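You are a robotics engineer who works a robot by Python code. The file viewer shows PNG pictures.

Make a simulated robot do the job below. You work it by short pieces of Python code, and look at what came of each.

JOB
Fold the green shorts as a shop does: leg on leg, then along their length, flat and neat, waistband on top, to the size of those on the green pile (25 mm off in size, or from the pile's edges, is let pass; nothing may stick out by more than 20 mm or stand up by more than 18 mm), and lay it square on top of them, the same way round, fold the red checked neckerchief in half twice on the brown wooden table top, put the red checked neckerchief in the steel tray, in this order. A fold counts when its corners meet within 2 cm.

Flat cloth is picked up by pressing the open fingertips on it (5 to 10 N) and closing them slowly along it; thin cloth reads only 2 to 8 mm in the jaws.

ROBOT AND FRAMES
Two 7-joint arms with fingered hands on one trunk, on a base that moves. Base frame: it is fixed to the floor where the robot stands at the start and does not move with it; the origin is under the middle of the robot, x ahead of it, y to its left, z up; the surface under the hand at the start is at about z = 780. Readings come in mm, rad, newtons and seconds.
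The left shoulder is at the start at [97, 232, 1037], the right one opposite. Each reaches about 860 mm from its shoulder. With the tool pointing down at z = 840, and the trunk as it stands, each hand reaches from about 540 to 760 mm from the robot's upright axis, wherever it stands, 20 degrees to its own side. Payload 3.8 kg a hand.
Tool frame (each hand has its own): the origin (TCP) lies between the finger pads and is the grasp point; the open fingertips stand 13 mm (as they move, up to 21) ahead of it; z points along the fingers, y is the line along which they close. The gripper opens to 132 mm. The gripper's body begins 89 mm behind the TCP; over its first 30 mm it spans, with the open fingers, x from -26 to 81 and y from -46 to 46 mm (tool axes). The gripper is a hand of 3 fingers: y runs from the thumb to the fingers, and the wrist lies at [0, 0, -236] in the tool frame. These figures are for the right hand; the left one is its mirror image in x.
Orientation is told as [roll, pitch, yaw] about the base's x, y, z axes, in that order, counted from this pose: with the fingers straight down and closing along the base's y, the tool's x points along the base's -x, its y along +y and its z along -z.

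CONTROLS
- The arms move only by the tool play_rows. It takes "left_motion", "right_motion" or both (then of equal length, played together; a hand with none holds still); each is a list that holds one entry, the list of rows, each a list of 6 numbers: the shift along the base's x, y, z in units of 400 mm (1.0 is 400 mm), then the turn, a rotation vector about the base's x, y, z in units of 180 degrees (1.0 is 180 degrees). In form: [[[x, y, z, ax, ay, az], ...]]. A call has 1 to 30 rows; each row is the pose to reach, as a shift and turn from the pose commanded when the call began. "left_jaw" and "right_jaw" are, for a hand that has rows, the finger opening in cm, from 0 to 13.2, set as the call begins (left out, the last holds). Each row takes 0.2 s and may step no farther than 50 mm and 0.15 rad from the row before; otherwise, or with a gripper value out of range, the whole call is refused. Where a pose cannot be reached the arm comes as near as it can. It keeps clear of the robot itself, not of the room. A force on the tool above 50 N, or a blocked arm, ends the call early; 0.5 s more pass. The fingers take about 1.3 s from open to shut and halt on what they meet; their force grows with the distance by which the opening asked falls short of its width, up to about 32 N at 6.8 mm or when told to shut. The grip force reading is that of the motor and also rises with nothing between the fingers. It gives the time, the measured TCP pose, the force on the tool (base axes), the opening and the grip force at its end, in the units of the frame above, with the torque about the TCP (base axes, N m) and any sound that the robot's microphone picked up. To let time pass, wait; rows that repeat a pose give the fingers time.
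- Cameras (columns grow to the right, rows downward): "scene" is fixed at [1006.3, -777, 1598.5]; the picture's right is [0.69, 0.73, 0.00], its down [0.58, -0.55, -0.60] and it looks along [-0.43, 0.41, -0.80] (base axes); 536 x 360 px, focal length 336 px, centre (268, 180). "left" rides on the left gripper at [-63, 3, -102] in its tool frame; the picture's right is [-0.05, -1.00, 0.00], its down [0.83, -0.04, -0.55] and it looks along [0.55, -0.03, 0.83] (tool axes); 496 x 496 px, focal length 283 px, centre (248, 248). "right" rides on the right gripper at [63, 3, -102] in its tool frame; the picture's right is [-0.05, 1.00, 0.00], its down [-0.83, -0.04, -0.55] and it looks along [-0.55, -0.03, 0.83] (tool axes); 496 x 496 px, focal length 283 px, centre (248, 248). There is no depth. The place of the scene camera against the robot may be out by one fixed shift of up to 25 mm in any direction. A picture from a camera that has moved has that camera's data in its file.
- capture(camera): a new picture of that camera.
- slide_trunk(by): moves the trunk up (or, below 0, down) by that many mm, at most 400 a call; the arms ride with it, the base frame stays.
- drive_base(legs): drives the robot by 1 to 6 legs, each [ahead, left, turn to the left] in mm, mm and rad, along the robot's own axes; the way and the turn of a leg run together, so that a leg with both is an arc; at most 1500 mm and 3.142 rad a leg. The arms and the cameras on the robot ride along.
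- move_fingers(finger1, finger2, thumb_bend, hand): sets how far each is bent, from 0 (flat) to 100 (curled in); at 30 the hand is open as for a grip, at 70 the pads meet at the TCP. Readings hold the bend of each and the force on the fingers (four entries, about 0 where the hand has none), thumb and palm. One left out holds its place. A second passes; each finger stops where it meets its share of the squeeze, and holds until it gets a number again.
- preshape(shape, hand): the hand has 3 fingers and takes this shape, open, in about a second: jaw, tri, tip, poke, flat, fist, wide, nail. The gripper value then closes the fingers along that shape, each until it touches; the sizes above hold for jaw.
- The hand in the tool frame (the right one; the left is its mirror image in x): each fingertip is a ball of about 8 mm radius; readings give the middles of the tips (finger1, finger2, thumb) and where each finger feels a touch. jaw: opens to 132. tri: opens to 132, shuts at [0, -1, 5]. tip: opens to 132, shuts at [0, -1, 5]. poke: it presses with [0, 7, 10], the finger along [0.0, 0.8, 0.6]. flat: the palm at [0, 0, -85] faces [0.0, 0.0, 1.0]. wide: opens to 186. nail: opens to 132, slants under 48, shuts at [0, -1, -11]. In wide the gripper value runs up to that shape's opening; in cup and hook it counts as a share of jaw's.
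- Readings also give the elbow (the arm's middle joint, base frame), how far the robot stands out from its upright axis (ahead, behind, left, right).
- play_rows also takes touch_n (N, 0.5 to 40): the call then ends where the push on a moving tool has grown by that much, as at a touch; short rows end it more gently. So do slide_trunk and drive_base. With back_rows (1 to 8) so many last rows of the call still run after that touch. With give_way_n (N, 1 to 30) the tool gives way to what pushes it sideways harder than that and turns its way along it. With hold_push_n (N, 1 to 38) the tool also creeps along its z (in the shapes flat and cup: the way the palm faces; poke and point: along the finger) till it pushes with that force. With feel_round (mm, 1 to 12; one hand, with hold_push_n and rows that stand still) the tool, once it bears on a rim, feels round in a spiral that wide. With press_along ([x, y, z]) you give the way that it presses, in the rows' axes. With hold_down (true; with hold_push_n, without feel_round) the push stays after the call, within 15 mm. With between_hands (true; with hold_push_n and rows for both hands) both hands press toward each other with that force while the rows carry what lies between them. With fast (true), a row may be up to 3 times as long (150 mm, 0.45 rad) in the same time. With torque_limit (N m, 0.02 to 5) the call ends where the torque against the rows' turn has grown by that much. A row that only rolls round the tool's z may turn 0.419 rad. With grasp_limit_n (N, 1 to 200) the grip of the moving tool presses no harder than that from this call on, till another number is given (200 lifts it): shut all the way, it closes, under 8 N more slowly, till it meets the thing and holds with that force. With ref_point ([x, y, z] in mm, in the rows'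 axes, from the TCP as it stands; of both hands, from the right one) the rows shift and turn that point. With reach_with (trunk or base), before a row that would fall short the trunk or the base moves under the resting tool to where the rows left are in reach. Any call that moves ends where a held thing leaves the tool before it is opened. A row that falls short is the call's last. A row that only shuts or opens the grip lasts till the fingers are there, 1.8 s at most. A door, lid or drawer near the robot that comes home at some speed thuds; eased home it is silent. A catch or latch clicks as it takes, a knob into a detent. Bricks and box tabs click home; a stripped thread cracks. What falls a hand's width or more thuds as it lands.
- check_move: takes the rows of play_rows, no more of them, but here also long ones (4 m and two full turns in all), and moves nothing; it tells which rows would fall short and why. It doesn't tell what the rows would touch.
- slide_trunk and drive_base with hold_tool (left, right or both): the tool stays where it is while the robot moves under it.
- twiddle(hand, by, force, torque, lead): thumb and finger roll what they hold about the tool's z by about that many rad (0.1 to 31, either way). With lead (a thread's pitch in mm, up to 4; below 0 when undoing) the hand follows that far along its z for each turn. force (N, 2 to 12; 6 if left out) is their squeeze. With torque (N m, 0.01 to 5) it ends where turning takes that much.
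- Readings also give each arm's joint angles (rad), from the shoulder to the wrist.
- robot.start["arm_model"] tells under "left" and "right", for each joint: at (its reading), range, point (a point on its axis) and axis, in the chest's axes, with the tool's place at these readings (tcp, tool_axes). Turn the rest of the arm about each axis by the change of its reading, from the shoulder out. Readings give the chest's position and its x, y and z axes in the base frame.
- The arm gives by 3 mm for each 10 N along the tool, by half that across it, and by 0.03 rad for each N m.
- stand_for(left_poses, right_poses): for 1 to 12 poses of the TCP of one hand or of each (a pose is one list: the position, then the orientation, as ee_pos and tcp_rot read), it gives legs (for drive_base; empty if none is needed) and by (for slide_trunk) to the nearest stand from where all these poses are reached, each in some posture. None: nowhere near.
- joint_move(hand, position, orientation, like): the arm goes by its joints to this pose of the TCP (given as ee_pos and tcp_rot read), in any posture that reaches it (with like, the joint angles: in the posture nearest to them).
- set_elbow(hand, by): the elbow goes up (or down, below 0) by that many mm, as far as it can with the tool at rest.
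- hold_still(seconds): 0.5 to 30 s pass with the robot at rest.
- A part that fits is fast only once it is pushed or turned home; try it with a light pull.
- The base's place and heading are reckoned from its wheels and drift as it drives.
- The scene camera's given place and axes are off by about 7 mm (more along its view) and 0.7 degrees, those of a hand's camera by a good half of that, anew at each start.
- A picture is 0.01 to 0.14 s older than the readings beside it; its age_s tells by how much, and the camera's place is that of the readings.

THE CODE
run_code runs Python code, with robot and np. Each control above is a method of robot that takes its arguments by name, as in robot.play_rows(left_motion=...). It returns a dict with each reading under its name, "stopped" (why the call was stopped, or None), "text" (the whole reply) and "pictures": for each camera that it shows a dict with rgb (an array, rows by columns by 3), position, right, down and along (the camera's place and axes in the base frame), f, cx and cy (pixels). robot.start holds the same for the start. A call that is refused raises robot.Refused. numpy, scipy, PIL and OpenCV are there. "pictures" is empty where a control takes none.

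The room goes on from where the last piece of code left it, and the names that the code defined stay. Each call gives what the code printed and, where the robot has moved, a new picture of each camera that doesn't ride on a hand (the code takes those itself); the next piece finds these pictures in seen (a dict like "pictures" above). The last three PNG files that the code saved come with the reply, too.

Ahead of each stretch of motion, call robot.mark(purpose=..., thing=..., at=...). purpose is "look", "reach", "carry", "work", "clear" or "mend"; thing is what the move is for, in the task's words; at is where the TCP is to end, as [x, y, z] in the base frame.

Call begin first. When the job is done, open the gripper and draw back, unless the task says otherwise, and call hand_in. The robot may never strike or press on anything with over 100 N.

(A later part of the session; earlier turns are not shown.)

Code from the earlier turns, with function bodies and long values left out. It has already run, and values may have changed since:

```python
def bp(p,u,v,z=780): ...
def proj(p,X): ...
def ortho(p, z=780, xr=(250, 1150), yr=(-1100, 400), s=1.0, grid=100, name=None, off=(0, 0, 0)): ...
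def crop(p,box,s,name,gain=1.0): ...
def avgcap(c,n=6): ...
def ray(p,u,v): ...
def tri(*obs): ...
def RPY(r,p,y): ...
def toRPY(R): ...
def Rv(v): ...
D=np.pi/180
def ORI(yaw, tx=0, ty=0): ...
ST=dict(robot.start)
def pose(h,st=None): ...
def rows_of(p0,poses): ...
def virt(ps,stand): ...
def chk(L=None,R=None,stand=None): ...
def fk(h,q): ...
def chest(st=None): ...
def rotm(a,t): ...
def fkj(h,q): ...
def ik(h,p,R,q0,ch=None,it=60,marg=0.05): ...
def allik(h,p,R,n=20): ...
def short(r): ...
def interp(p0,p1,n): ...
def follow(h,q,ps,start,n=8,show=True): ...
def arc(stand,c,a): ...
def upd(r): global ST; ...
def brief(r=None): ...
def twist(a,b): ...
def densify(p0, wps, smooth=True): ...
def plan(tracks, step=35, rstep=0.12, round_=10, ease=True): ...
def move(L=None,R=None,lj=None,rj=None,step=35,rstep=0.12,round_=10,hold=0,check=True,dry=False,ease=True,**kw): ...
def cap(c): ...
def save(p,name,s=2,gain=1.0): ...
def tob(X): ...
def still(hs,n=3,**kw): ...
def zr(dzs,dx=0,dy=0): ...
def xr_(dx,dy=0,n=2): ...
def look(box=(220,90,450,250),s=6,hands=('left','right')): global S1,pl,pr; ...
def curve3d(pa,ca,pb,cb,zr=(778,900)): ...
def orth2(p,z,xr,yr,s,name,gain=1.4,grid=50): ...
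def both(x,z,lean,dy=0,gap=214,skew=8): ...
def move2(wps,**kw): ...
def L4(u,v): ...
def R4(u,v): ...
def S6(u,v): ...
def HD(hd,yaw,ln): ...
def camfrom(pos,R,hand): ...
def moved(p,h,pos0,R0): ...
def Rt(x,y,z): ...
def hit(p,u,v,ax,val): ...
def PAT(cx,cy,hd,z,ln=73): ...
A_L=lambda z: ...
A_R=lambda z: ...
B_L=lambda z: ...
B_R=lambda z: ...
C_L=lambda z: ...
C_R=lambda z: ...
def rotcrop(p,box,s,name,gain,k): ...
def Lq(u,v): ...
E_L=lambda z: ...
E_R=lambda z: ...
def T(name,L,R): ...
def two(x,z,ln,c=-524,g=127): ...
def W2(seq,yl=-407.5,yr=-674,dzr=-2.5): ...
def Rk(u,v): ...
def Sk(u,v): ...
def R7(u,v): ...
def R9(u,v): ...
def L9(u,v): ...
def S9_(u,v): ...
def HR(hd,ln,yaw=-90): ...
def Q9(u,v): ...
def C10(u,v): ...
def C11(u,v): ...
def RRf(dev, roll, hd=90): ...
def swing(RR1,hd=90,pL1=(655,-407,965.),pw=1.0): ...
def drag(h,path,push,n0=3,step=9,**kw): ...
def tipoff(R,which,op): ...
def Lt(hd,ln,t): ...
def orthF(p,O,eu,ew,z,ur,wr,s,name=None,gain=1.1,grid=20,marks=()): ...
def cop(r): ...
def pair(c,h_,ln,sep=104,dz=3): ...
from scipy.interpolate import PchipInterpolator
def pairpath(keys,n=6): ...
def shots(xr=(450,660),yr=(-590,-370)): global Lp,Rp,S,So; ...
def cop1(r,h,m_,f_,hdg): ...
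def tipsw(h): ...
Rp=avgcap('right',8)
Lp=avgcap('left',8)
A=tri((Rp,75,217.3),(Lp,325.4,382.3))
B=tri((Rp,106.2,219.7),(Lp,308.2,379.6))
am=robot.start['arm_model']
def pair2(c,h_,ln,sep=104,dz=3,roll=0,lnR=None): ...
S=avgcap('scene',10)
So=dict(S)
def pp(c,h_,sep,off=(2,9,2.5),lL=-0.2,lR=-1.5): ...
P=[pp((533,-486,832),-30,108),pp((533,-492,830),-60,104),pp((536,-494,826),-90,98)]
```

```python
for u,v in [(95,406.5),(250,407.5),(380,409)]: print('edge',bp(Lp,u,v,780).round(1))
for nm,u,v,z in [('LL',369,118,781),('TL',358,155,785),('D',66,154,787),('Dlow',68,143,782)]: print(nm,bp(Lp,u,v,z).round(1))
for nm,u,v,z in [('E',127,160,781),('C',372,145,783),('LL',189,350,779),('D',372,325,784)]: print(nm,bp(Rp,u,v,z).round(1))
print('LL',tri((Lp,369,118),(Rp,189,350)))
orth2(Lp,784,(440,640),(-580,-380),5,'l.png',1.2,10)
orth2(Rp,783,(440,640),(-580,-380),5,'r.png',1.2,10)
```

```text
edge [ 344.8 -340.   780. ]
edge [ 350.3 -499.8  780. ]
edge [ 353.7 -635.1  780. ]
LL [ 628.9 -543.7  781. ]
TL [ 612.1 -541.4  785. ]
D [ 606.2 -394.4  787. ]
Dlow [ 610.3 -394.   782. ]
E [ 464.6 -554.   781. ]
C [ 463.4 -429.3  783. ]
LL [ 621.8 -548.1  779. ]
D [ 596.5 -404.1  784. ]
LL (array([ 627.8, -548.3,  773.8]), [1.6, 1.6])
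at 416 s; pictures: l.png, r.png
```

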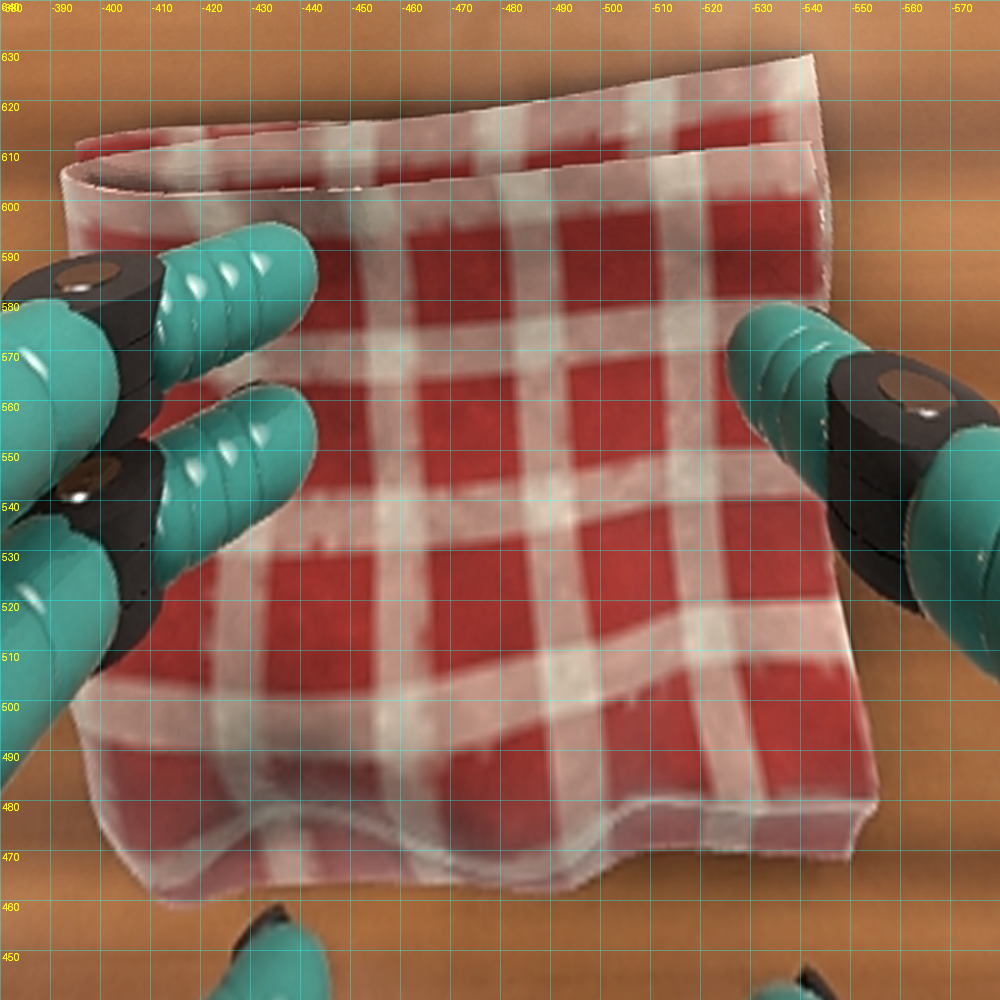

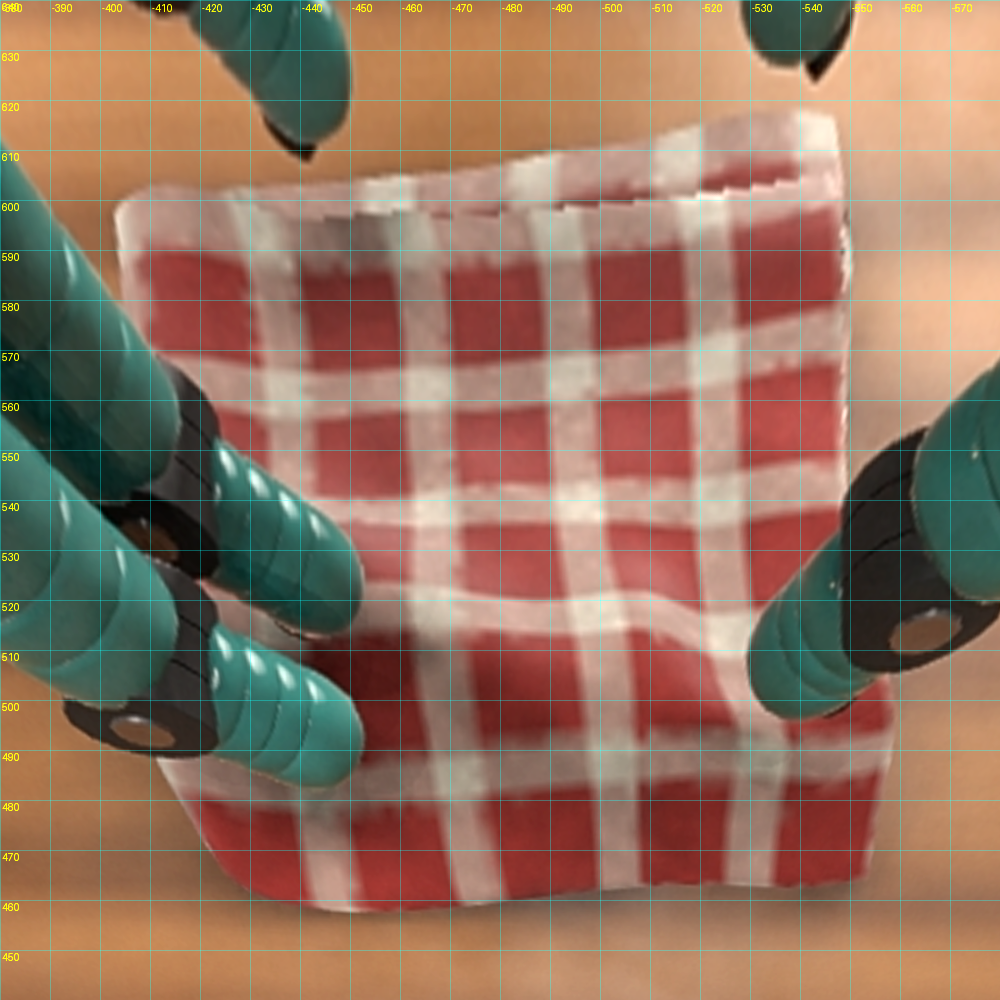

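```python
F0={h:np.array(ST[h+'_wrist_force']) for h in('left','right')}; M0={h:np.array(ST[h+'_moment']) for h in('left','right')}
RL=HD(-90,90,-0.2);RR=HD(-90,90,-1.5)
r=move(L=[((586,-484,803),RL),((586,-484,793.5),RL),((586,-484,793),RL)],R=[((488,-494,820),RR),((488,-494,810),RR),((485,-494,791.5),RR)],step=10,round_=4)
for h in('left','right'): cop1(r,h,M0[h],F0[h],-90)
print(tipsw('left'),tipsw('right'))
Rp=avgcap('right',3); save(Rp,'r.png',2,1.2); Lp=avgcap('left',3); save(Lp,'l.png',2,1.2)
```

```text
stopped: None | t 417.5 []
left [585.4, -484.0, 794.6] [ 0.3 -0.3  0.2] F [-0.7, 0.8, 4.6] open 57.0 gf 0.0 ff [0.1, 0.0, 0.1, 0.1, 0.0, 0.0] q [ 2.05  0.69 -1.34  1.18 -1.54  1.55 -0.65]
right [485.6, -493.8, 792.4] [ 1.6 -0.3 -0.2] F [-1.2, 0.1, 2.3] open 55.9 gf 0.1 ff [0.1, 0.0, 0.0, 0.0, 0.0, 0.1] q [ 2.09  0.55 -1.36  1.44 -1.54  1.5   2.93]
base [-31.0, -559.6, 0.019] chest [16.6, -554.3, 1026.4]
left df [-0.4  0.8  4.6] cop toward thumb, right [-33.  -9.] [[-11.5, 36.4, 5.1], [11.5, 36.5, 4.9], [-0.4, -37.2, 3.5]]
right df [0.3 0.2 3.4] cop toward thumb, right [35. -3.] [[12.0, 35.8, 5.3], [-13.4, 35.8, 4.6], [0.0, -35.7, 3.9]]
[[ 596.8 -447.5  789.7]
 [ 573.8 -447.5  789.8]
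 [ 585.9 -521.2  790.9]] [[ 473.7 -457.8  788. ]
 [ 499.1 -457.9  788.9]
 [ 485.5 -529.4  787.5]]
at 417 s; pictures: scene, r.png, l.png
```

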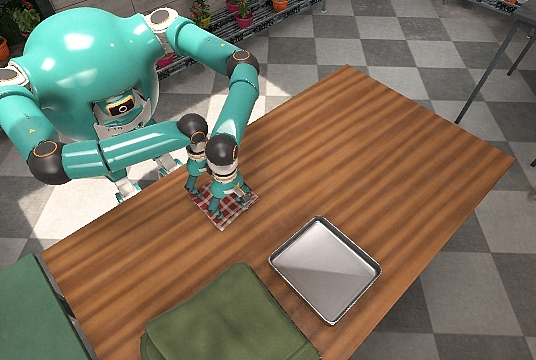

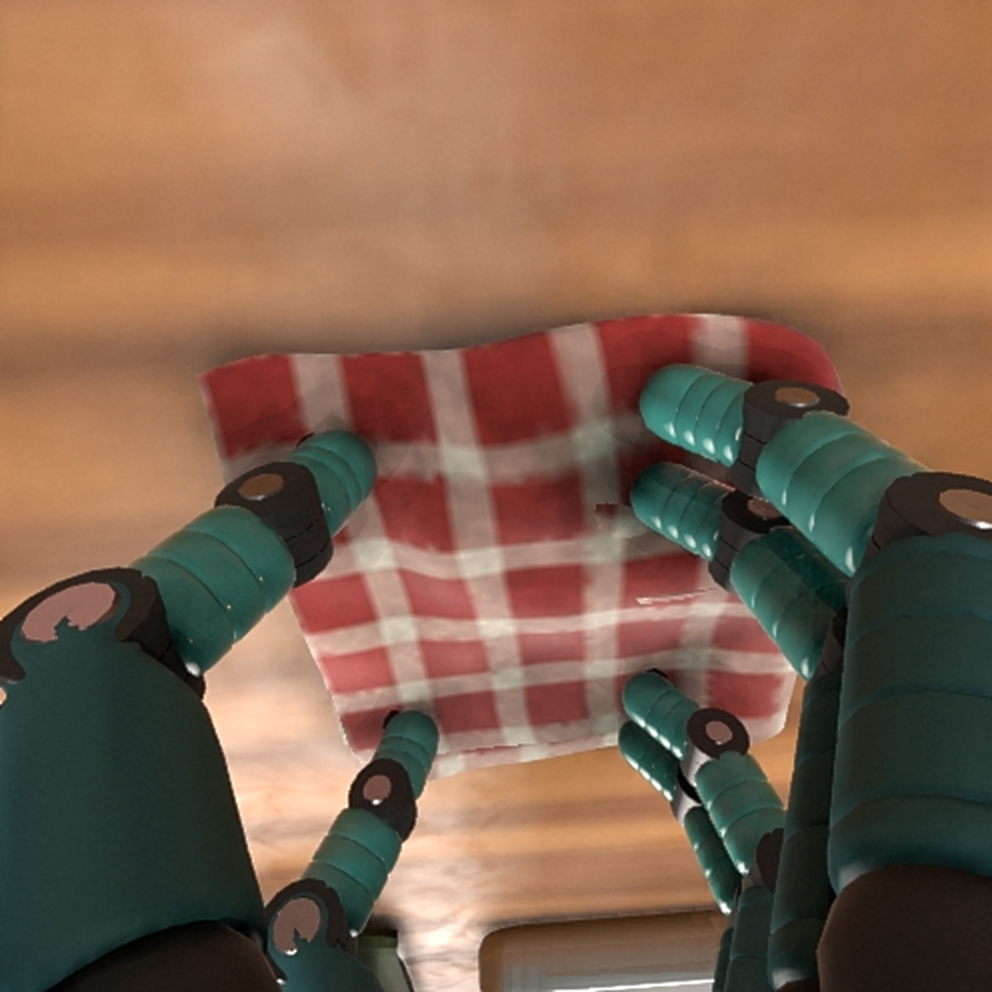

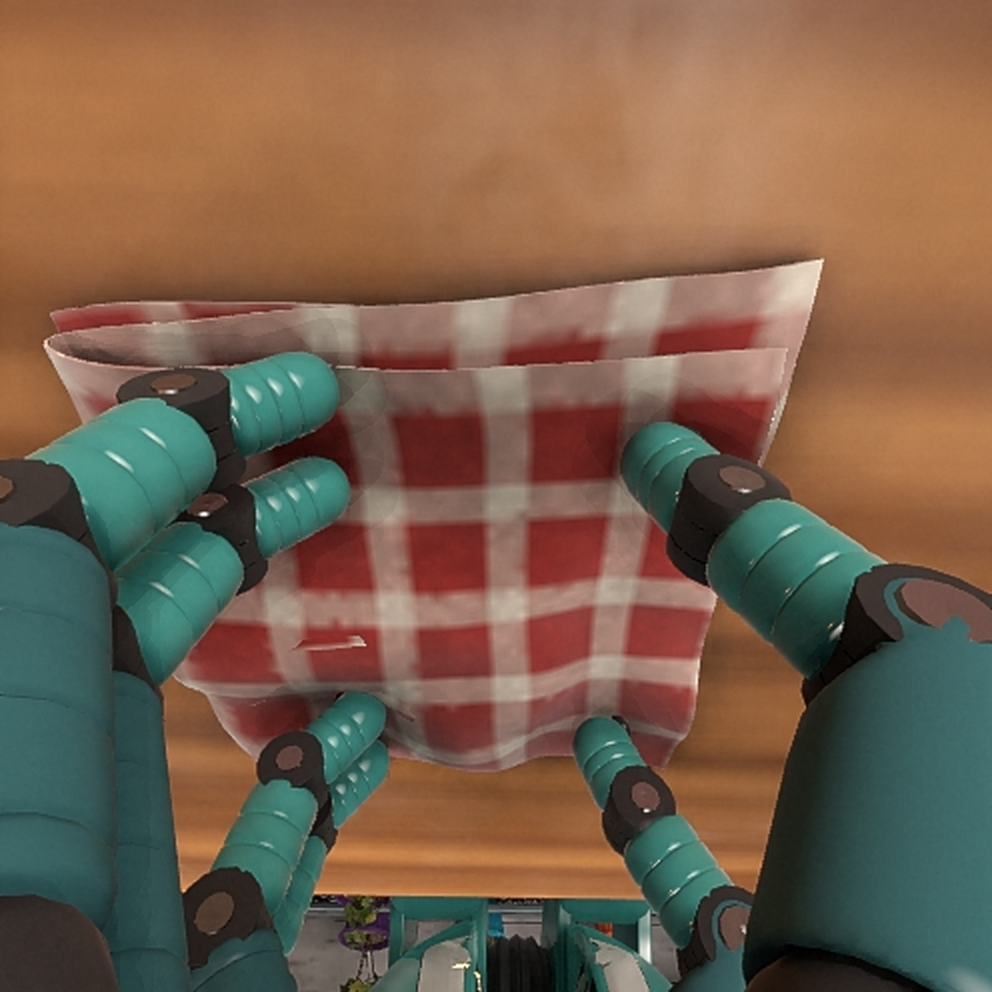

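```python
robot.mark(purpose='carry',thing='red checked neckerchief',at=[405,-380,794])
pL,RL0=pose('left');pR,RR0=pose('right')
off=np.array([2.5,6,0]); c0=(pL-off+pR)/2; h0=(pL-off-pR)/2; c1=np.array([404,-432,c0[2]])
n=17; v=np.ones(n); v[0]=.3;v[1]=.7;v[-1]=.3;v[-2]=.7; s=np.r_[0,0,np.cumsum(v)/v.sum(),1]
PL=[];PR=[]
for i,k in enumerate(s):
    th=89*k; c=c0+(c1-c0)*k; hv=Rv([0,0,th*D])@h0; hv[:2]*=1-0.02*k
    PL.append((c+hv+off,HD(-90+th,90,-0.8))); PR.append((c-hv,HD(-90+th,90,-0.9)))
a=dict(left_motion=[rows_of(pose('left'),PL)],right_motion=[rows_of(pose('right'),PR)])
c=robot.check_move(**a); print(short(c)); print(PL[-1][0],PR[-1][0])
if 'every row' in c['text']:
    r=upd(robot.play_rows(**a,hold_push_n=4,press_along=[0,0,-1])); brief(r)
    print(tipsw('left'),tipsw('right'))
    shots((290,500),(-540,-320))
```

```text
every row is in reach
[ 405.47036197 -378.29776506  794.6       ] [ 405.02963803 -479.70223494  792.4       ]
stopped: None | t 421.9 []
left [405.8, -378.2, 795.3] [ 0.4  0.  88.9] F [3.2, -0.6, 4.4] open 57.0 gf 0.0 ff [0.0, 0.1, 0.0, 0.0, 0.0, 0.0] q [ 1.9   1.26 -1.28  2.13 -1.52  1.5   1.28]
right [405.3, -480.3, 792.4] [ 0.9  0.1 88.6] F [0.6, -0.6, 2.5] open 40.5 gf 0.5 ff [0.0, 0.1, 0.1, 0.1, 0.0, 0.1] q [ 2.08  0.53 -1.33  1.68 -1.54  1.55  1.63]
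base [-31.0, -559.6, 0.019] chest [17.0, -554.4, 1026.3]
[[ 369.6 -366.   790.5]
 [ 369.1 -389.   790.7]
 [ 443.  -378.5  791.5]] [[ 377.7 -492.2  788.3]
 [ 379.5 -468.3  787.7]
 [ 434.  -481.   787.7]]
at 422 s; pictures: scene, r.png, l.png, s.png
```

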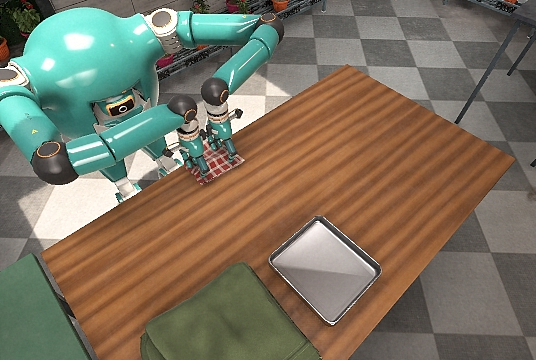

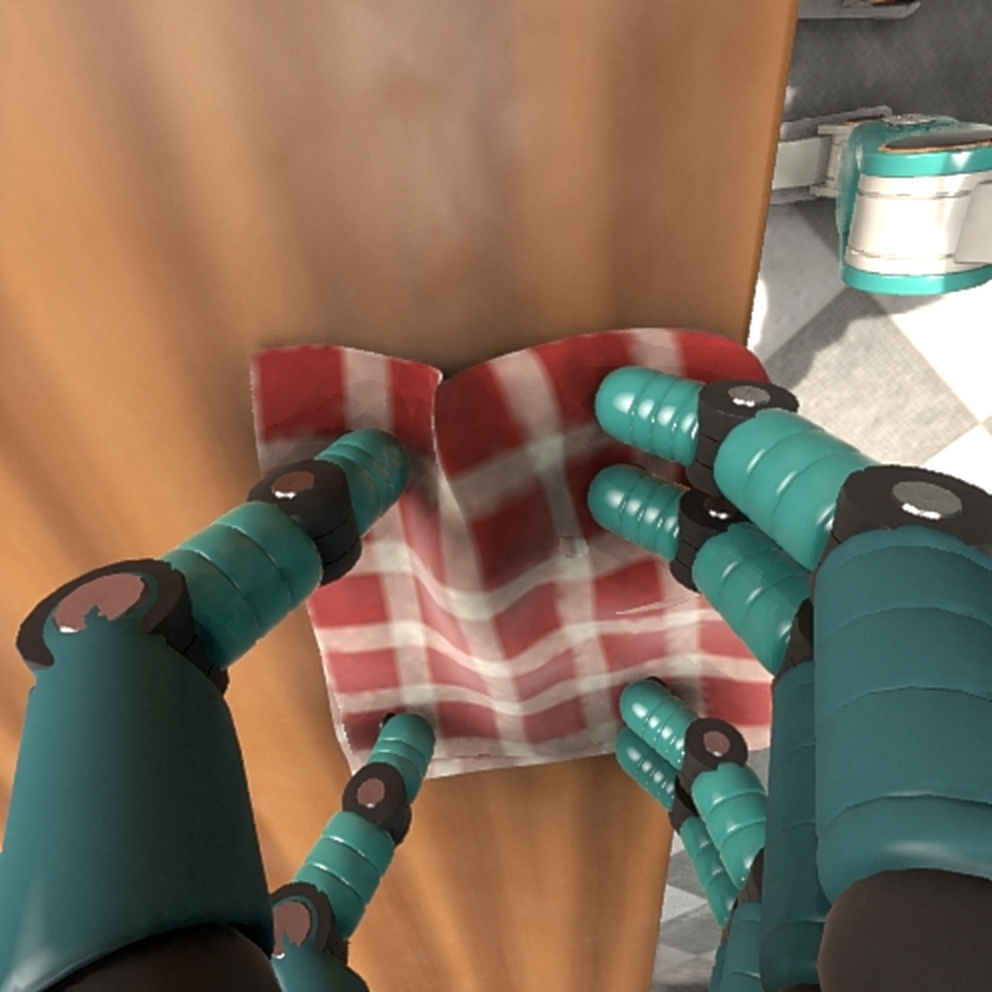

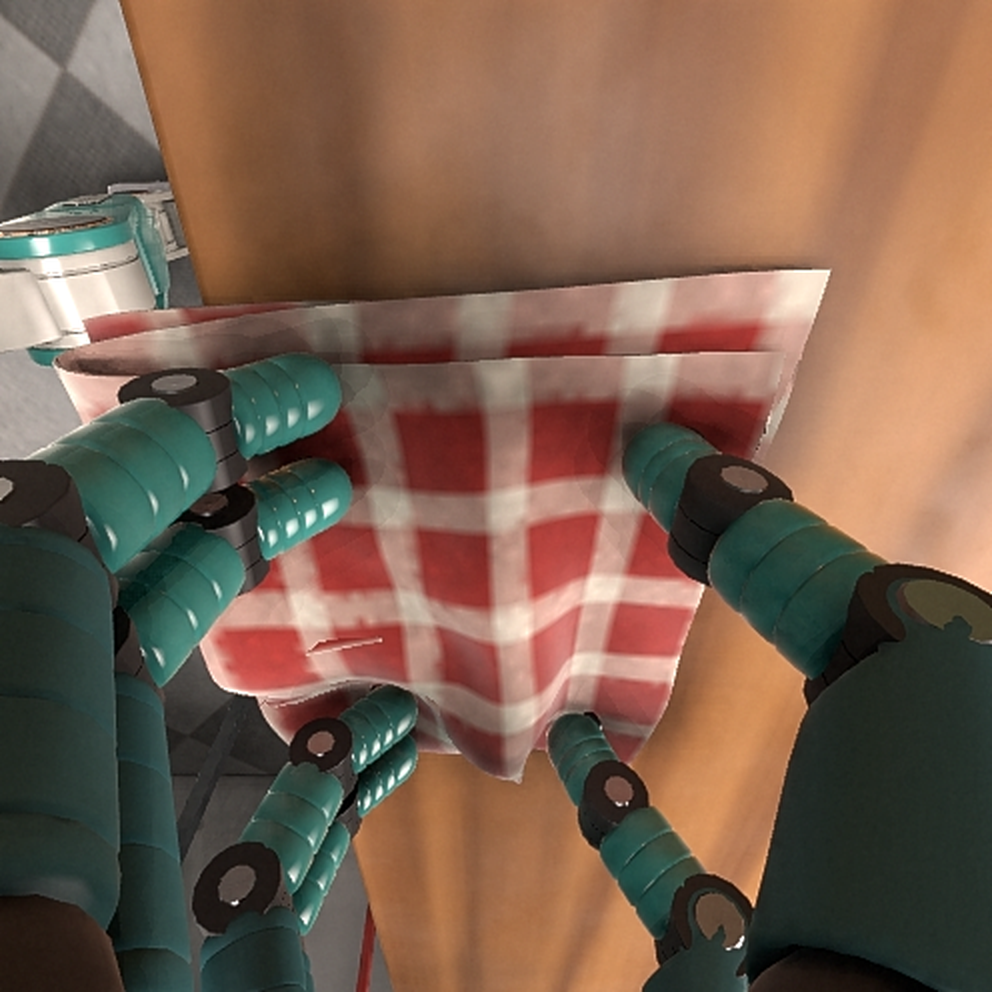

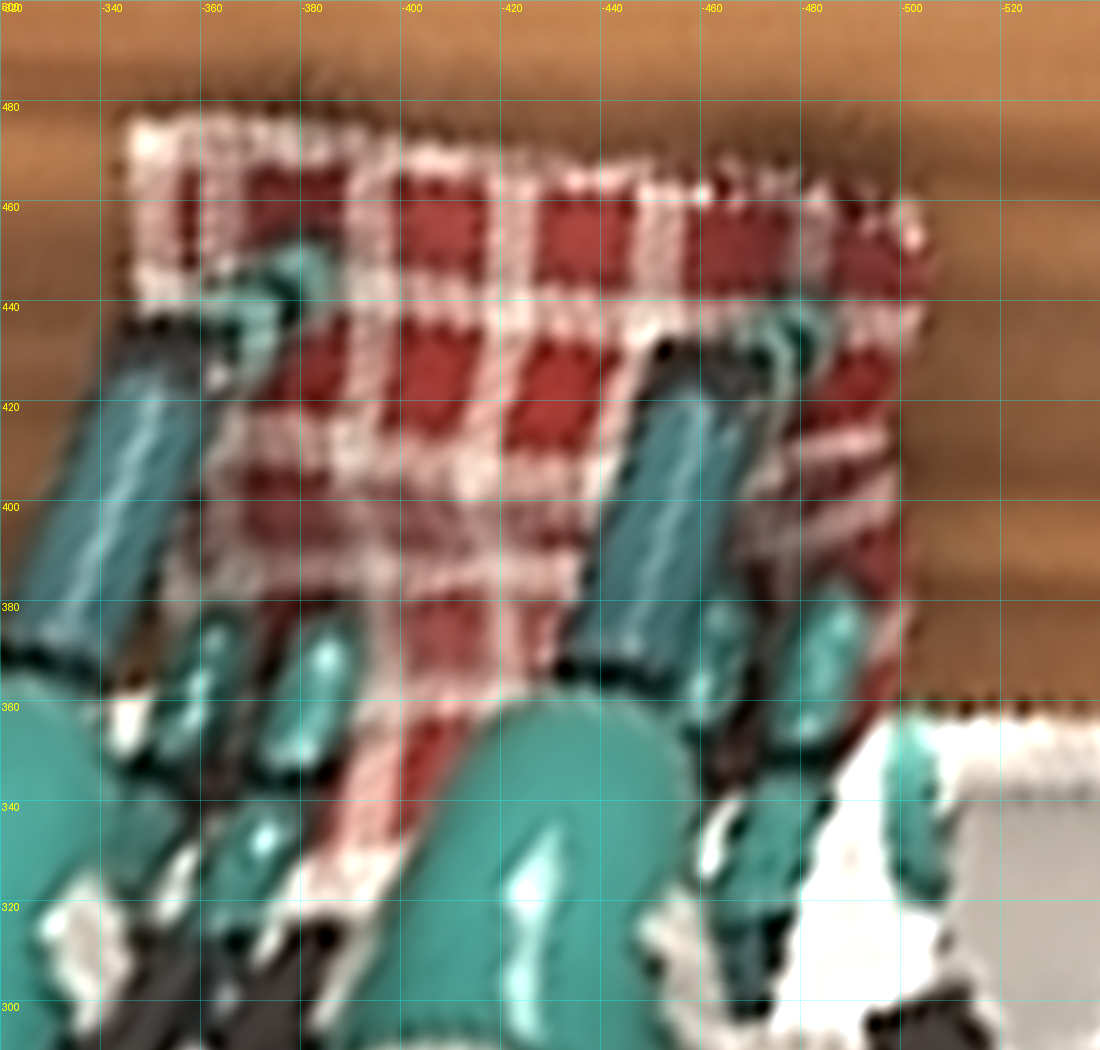

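```python
robot.mark(purpose='mend',thing='red checked neckerchief',at=[405,-480,792])
r=still(['right'],3,right_jaw=5.8,hold_push_n=3,press_along=[0,0,-1])
print(tipsw('left'),tipsw('right'))
shots((290,500),(-540,-320))
for u,v in [(60,0),(102,150),(175,410)]: print('edgeL',bp(Lp,u,v,780).round(1))
for u,v in [(399,0),(374,170),(331,450)]: print('edgeR',bp(Rp,u,v,777.5).round(1))
```

```text
stopped: None | t 423.2 []
left [405.7, -378.2, 795.6] [ 0.5  0.  88.9] F [3.3, -0.7, 4.8] open 56.8 gf 0.1 ff [0.0, 0.1, 0.1, 0.0, 0.1, 0.0] q [ 1.9   1.26 -1.28  2.13 -1.52  1.5   1.28]
right [404.4, -479.8, 792.5] [ 1.   0.  88.7] F [-0.9, 0.0, 3.0] open 59.4 gf 0.1 ff [0.0, 0.1, 0.0, 0.1, 0.0, 0.1] q [ 2.08  0.53 -1.33  1.68 -1.54  1.55  1.63]
base [-31.0, -559.6, 0.019] chest [16.8, -554.3, 1026.4]
[[ 369.5 -366.   790.8]
 [ 368.9 -389.   791. ]
 [ 442.9 -378.5  791.8]] [[ 367.2 -490.8  788. ]
 [ 367.7 -467.1  787.9]
 [ 444.3 -480.5  787.8]]
edgeL [ 342.8 -301.7  780. ]
edgeL [ 344.4 -348.1  780. ]
edgeL [ 351.5 -553.8  780. ]
edgeR [ 351.1 -554.7  777.5]
edgeR [ 349.6 -500.   777.5]
edgeR [ 343.7 -227.2  777.5]
at 423 s; pictures: scene, r.png, l.png, s.png
```

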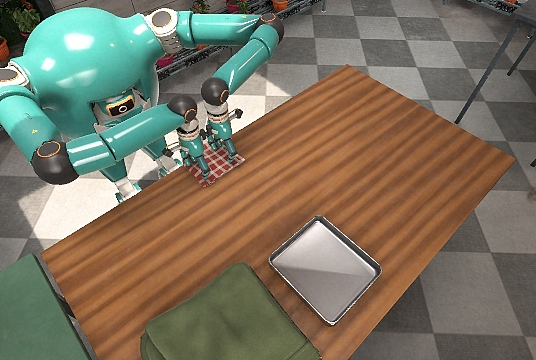

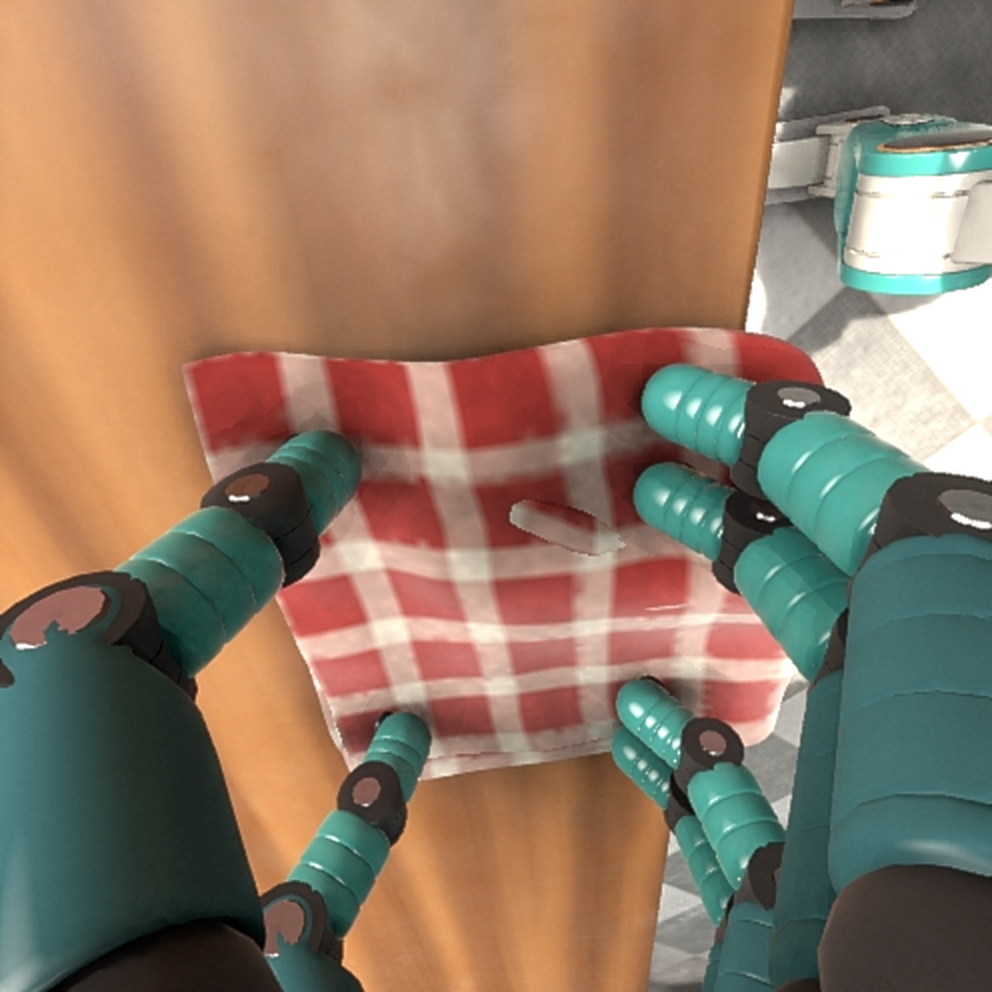

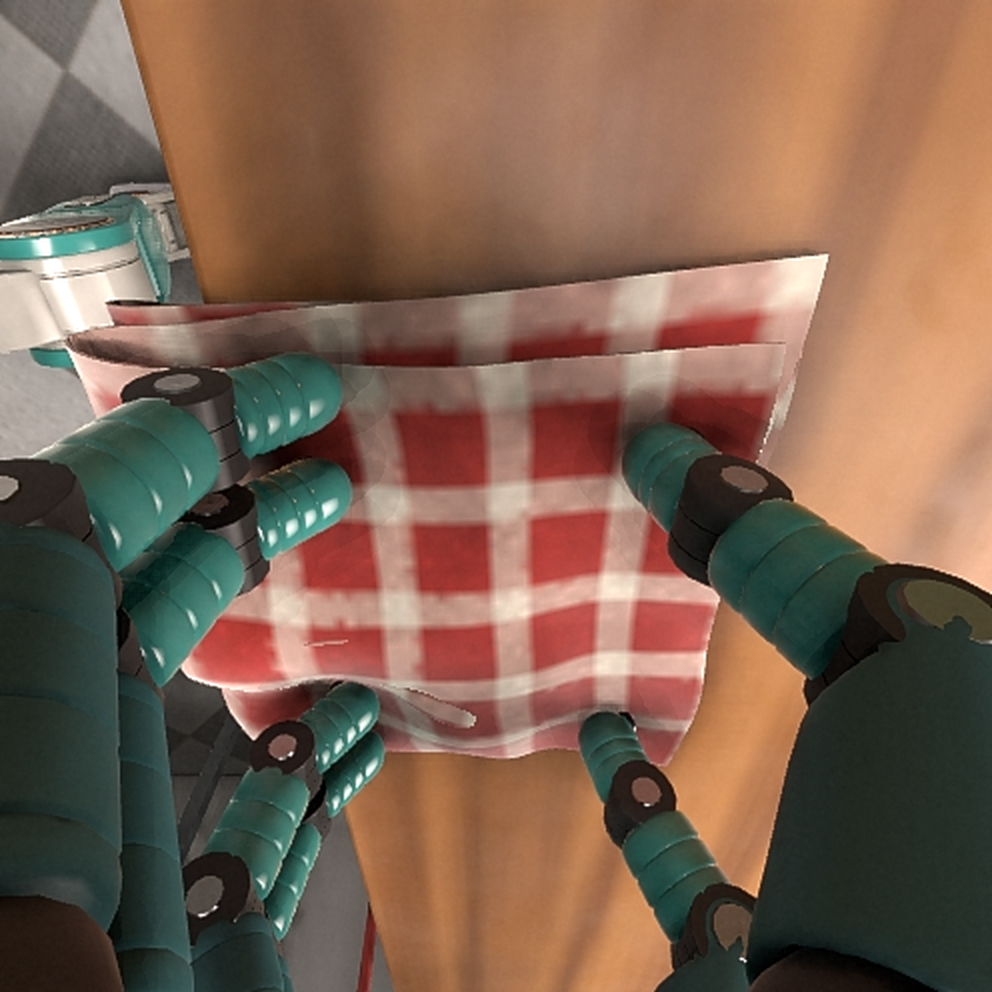

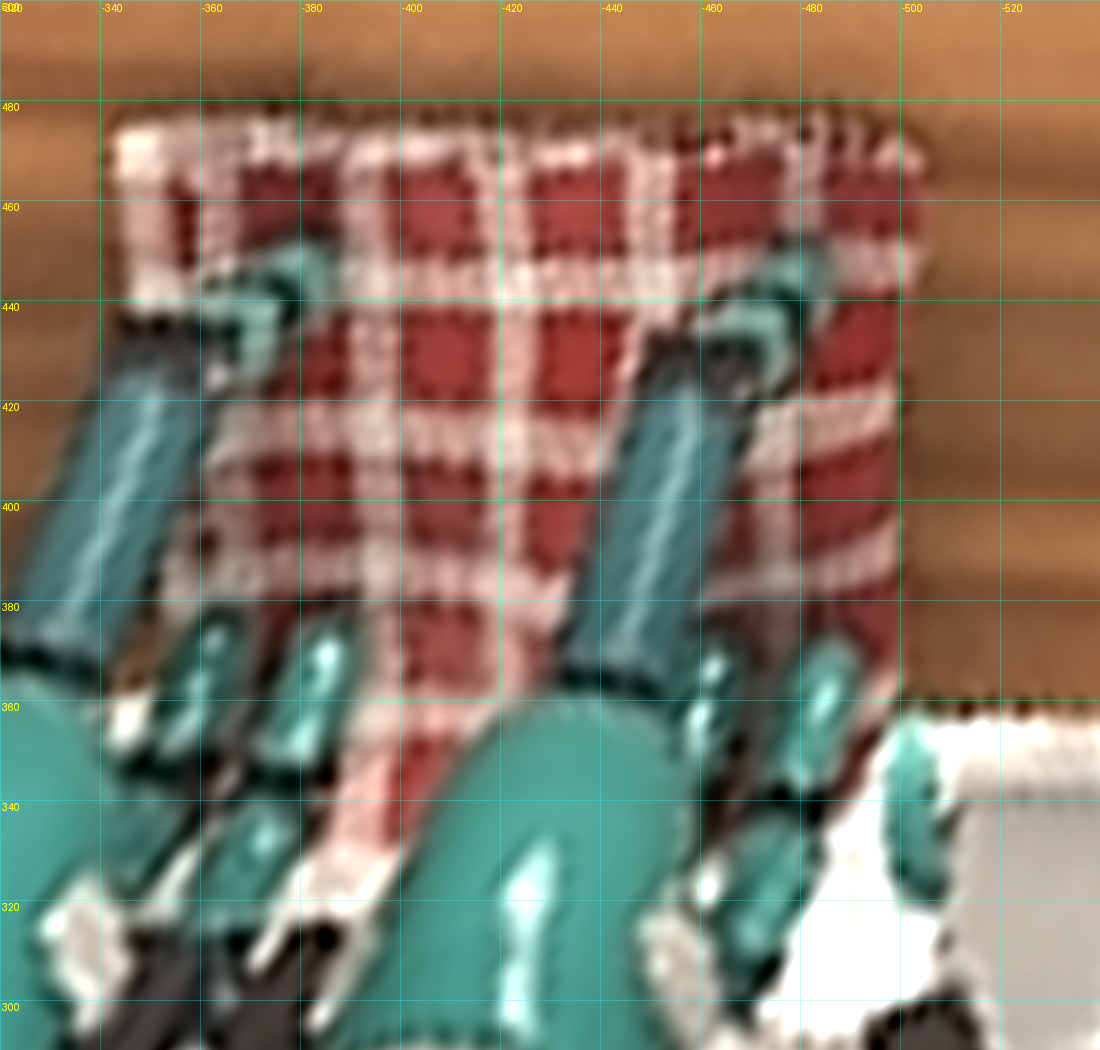

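```python
robot.mark(purpose='carry',thing='red checked neckerchief',at=[396,-378,830])
rows=[[x/400,0,z/400,0,0,0] for x,z in [(-4,0),(-9,0),(-9,0),(-9,0),(-9,5),(-9,15),(-9,30),(-9,40)]]
r=upd(robot.play_rows(left_motion=[rows],right_motion=[rows])); brief(r)
shots((290,500),(-540,-320))
```

```text
stopped: None | t 425.3 []
left [396.3, -378.1, 835.3] [ 0.4  0.1 88.9] F [2.6, -0.7, 2.9] open 56.8 gf 0.1 ff [0.0, 0.0, 0.0, 0.0, 0.1, 0.0] q [ 1.96  1.29 -1.22  2.16 -1.42  1.56  1.29]
right [395.5, -479.8, 831.4] [ 1.2  0.  88.7] F [0.2, 0.1, -0.1] open 57.0 gf 0.1 ff [0.1, 0.1, 0.0, 0.0, 0.0, 0.0] q [ 2.14  0.55 -1.28  1.7  -1.48  1.6   1.66]
base [-31.0, -559.6, 0.019] chest [17.2, -554.2, 1026.3]
at 425 s; pictures: scene, r.png, l.png, s.png
```

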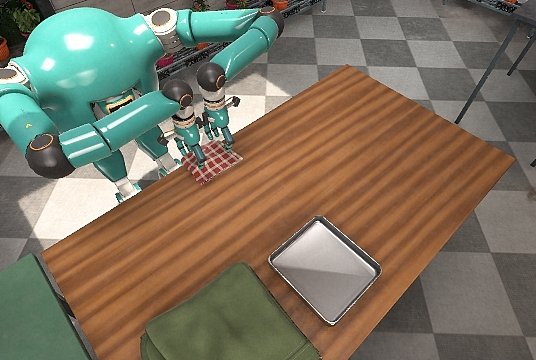

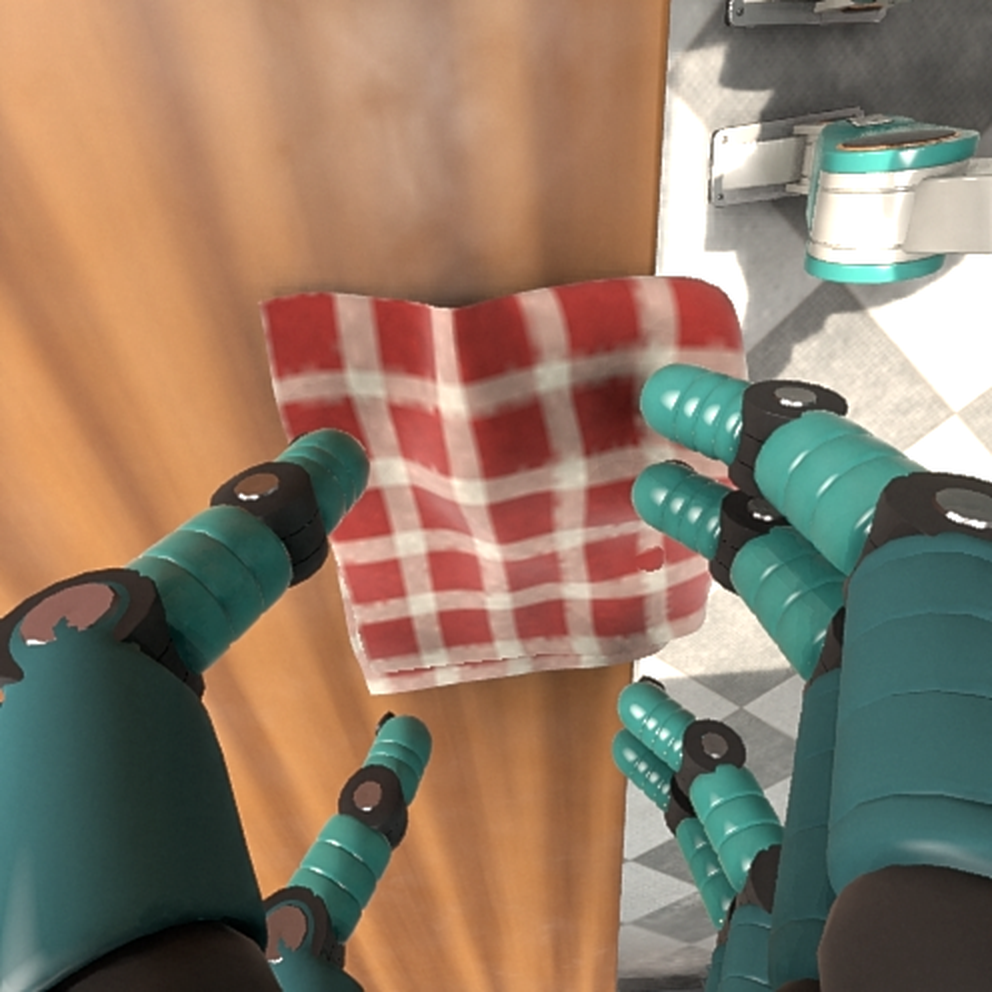

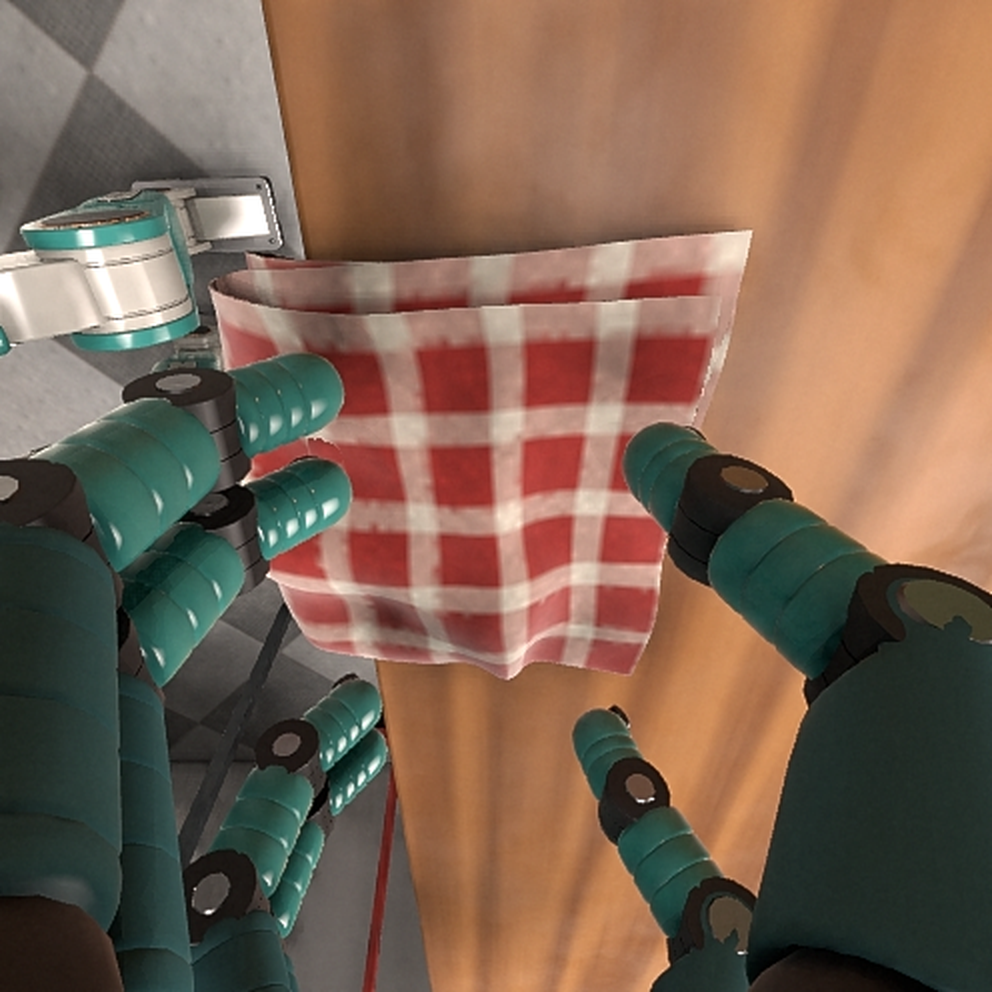

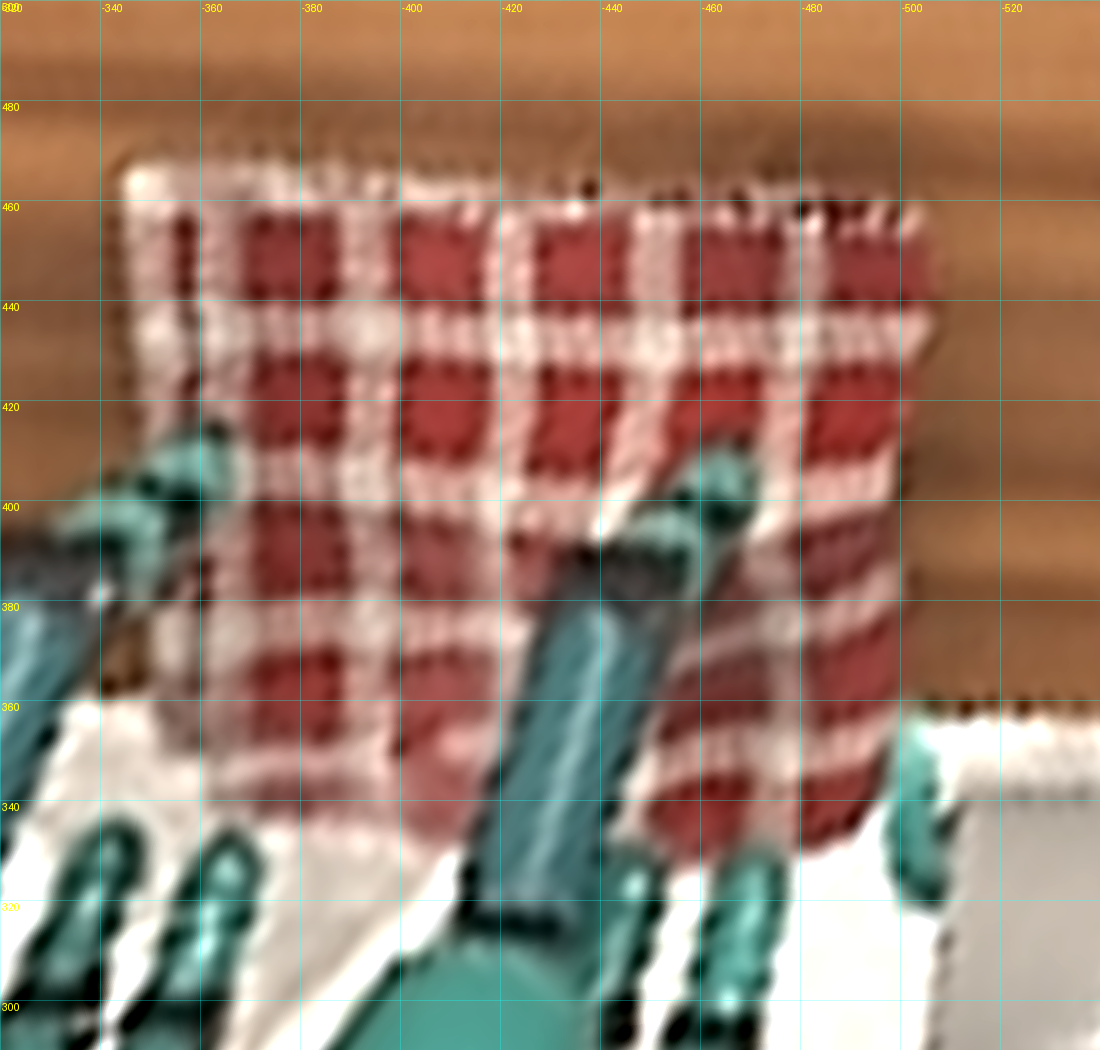

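```python
print(ST['stands out'])
for u,v in [(200,42),(250,27),(290,12),(10,125),(30,105)]: print(bp(So,u,v,0).round())
def pq(c,ln,sep=100,h_=0,off=(0,4,2.5)):
    u_=np.array([np.cos(h_*D),np.sin(h_*D),0]); w_=np.array([u_[1],-u_[0],0]); c=np.array(c,float); R_=HD(h_,90,ln)
    return (c-w_*sep/2+off,R_),(c+w_*sep/2,R_)
for bx in (-170,-200):
  for ln in (60,68,75):
    keys=[((bx+430,-425,835),0),((bx+460,-425,820),ln/2),((300,-425,790),ln),((335,-425,785),ln),((370,-425,850),56),((440,-425,960),45)]
    P=[pq(c,l) for c,l in keys]
    print(bx,ln,short(chk([p[0] for p in P],[p[1] for p in P],(bx,-430,0.019)))[:400])
for bx in (100,130):
    keys=[((bx+430,-425,835),0),((bx+600,-425,960),45),((900,-425,960),50),((985,-425,940),56),((975,-425,900),56),((865,-425,850),52),((820,-425,805),40)]
    P=[pq(c,l) for c,l in keys]
    print(bx,short(chk([p[0] for p in P],[p[1] for p in P],(bx,-430,0.019)))[:600])
```

```text
[500.0, 280.0, 520.0, 310.0]
[-1317.   644.     0.]
[-1205.  1116.     0.]
[-1146.  1571.     0.]
[-1380.  -897.    -0.]
[-1493.  -722.     0.]
-170 60 every row is in reach
-170 68 every row is in reach
-170 75 every row is in reach
-200 60 every row is in reach
-200 68 every row is in reach
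-200 75 every row is in reach
100 left hand would fall short: row 4 (row 4: the arm is stretched; short by 4.0 mm and 0.0 rad; another posture of the arm reaches the last pose; with reach_with the robot looks for a place from which the rows are in reach)
130 every row is in reach
at 425 s; pictures: scene
```

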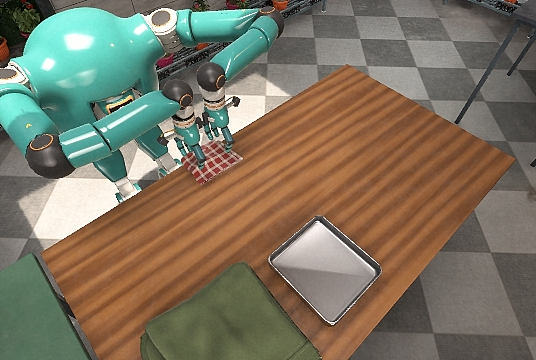

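```python
robot.mark(purpose='reach',thing='red checked neckerchief',at=[292,-372,772])
r=upd(robot.drive_base(legs=[[-136.5,132.6,0]])); brief(r)
pl=pose('left')[0];pr=pose('right')[0];c=(pl+pr)/2; print(c)
keys=[[c[0],c[1]-2,c[2]-1,0],[265,-345,835,22],[278,-405,812,48],[290,-424,774,68]]
K=np.array(keys,float); f=PchipInterpolator(np.arange(len(K)),K); ks=f(np.linspace(0,3,13)[1:])
P=[pq(k[:3],k[3],100,1.2*k[3]/68) for k in ks]
r=move(L=[p[0] for p in P],R=[p[1] for p in P],lj=5.2,rj=5.2,round_=0,step=30,rstep=0.13)
print(tipsw('left'),tipsw('right'))
shots((290,500),(-540,-320))
```

```text
stopped: None | t 427.2 []
left [261.8, -250.2, 834.9] [ 0.4  0.  89. ] F [2.7, -0.9, 2.5] open 56.8 gf 0.0 ff [0.1, 0.0, 0.1, 0.0, 0.0, 0.0] q [ 1.96  1.29 -1.22  2.16 -1.42  1.56  1.29]
right [261.7, -352.6, 831.1] [ 1.   0.2 89.3] F [0.2, -0.2, -0.1] open 57.4 gf 0.0 ff [0.1, 0.1, 0.0, 0.1, 0.0, 0.0] q [ 2.14  0.55 -1.28  1.7  -1.48  1.6   1.65]
base [-168.5, -428.5, 0.019] chest [-116.8, -427.5, 1026.2]
[ 261.75 -301.4   833.  ]
stopped: None | t 431.2 []
left [287.9, -369.2, 776.6] [-68.1   0.2  91.1] F [1.2, 1.8, 3.1] open 51.3 gf 0.0 ff [0.0, 0.0, 0.0, 0.1, 0.0, 0.1] q [ 2.5   0.19 -2.35  2.37 -2.5   1.78  3.01]
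right [290.3, -473.1, 774.5] [-68.    0.   91.2] F [0.7, 0.8, -0.6] open 52.4 gf 0.1 ff [0.0, 0.0, 0.1, 0.0, 0.0, 0.0] q [ 2.22  0.44 -2.15  2.38 -2.75  1.99  2.64]
base [-169.0, -428.1, 0.019] chest [-118.2, -426.2, 1026.2]
[[ 280.8 -357.4  743.1]
 [ 279.2 -381.1  743.4]
 [ 304.7 -368.4  808.2]] [[ 282.4 -485.1  740.7]
 [ 281.4 -461.6  740.3]
 [ 306.7 -472.6  804.4]]
at 431 s; pictures: scene, r.png, l.png, s.png
```

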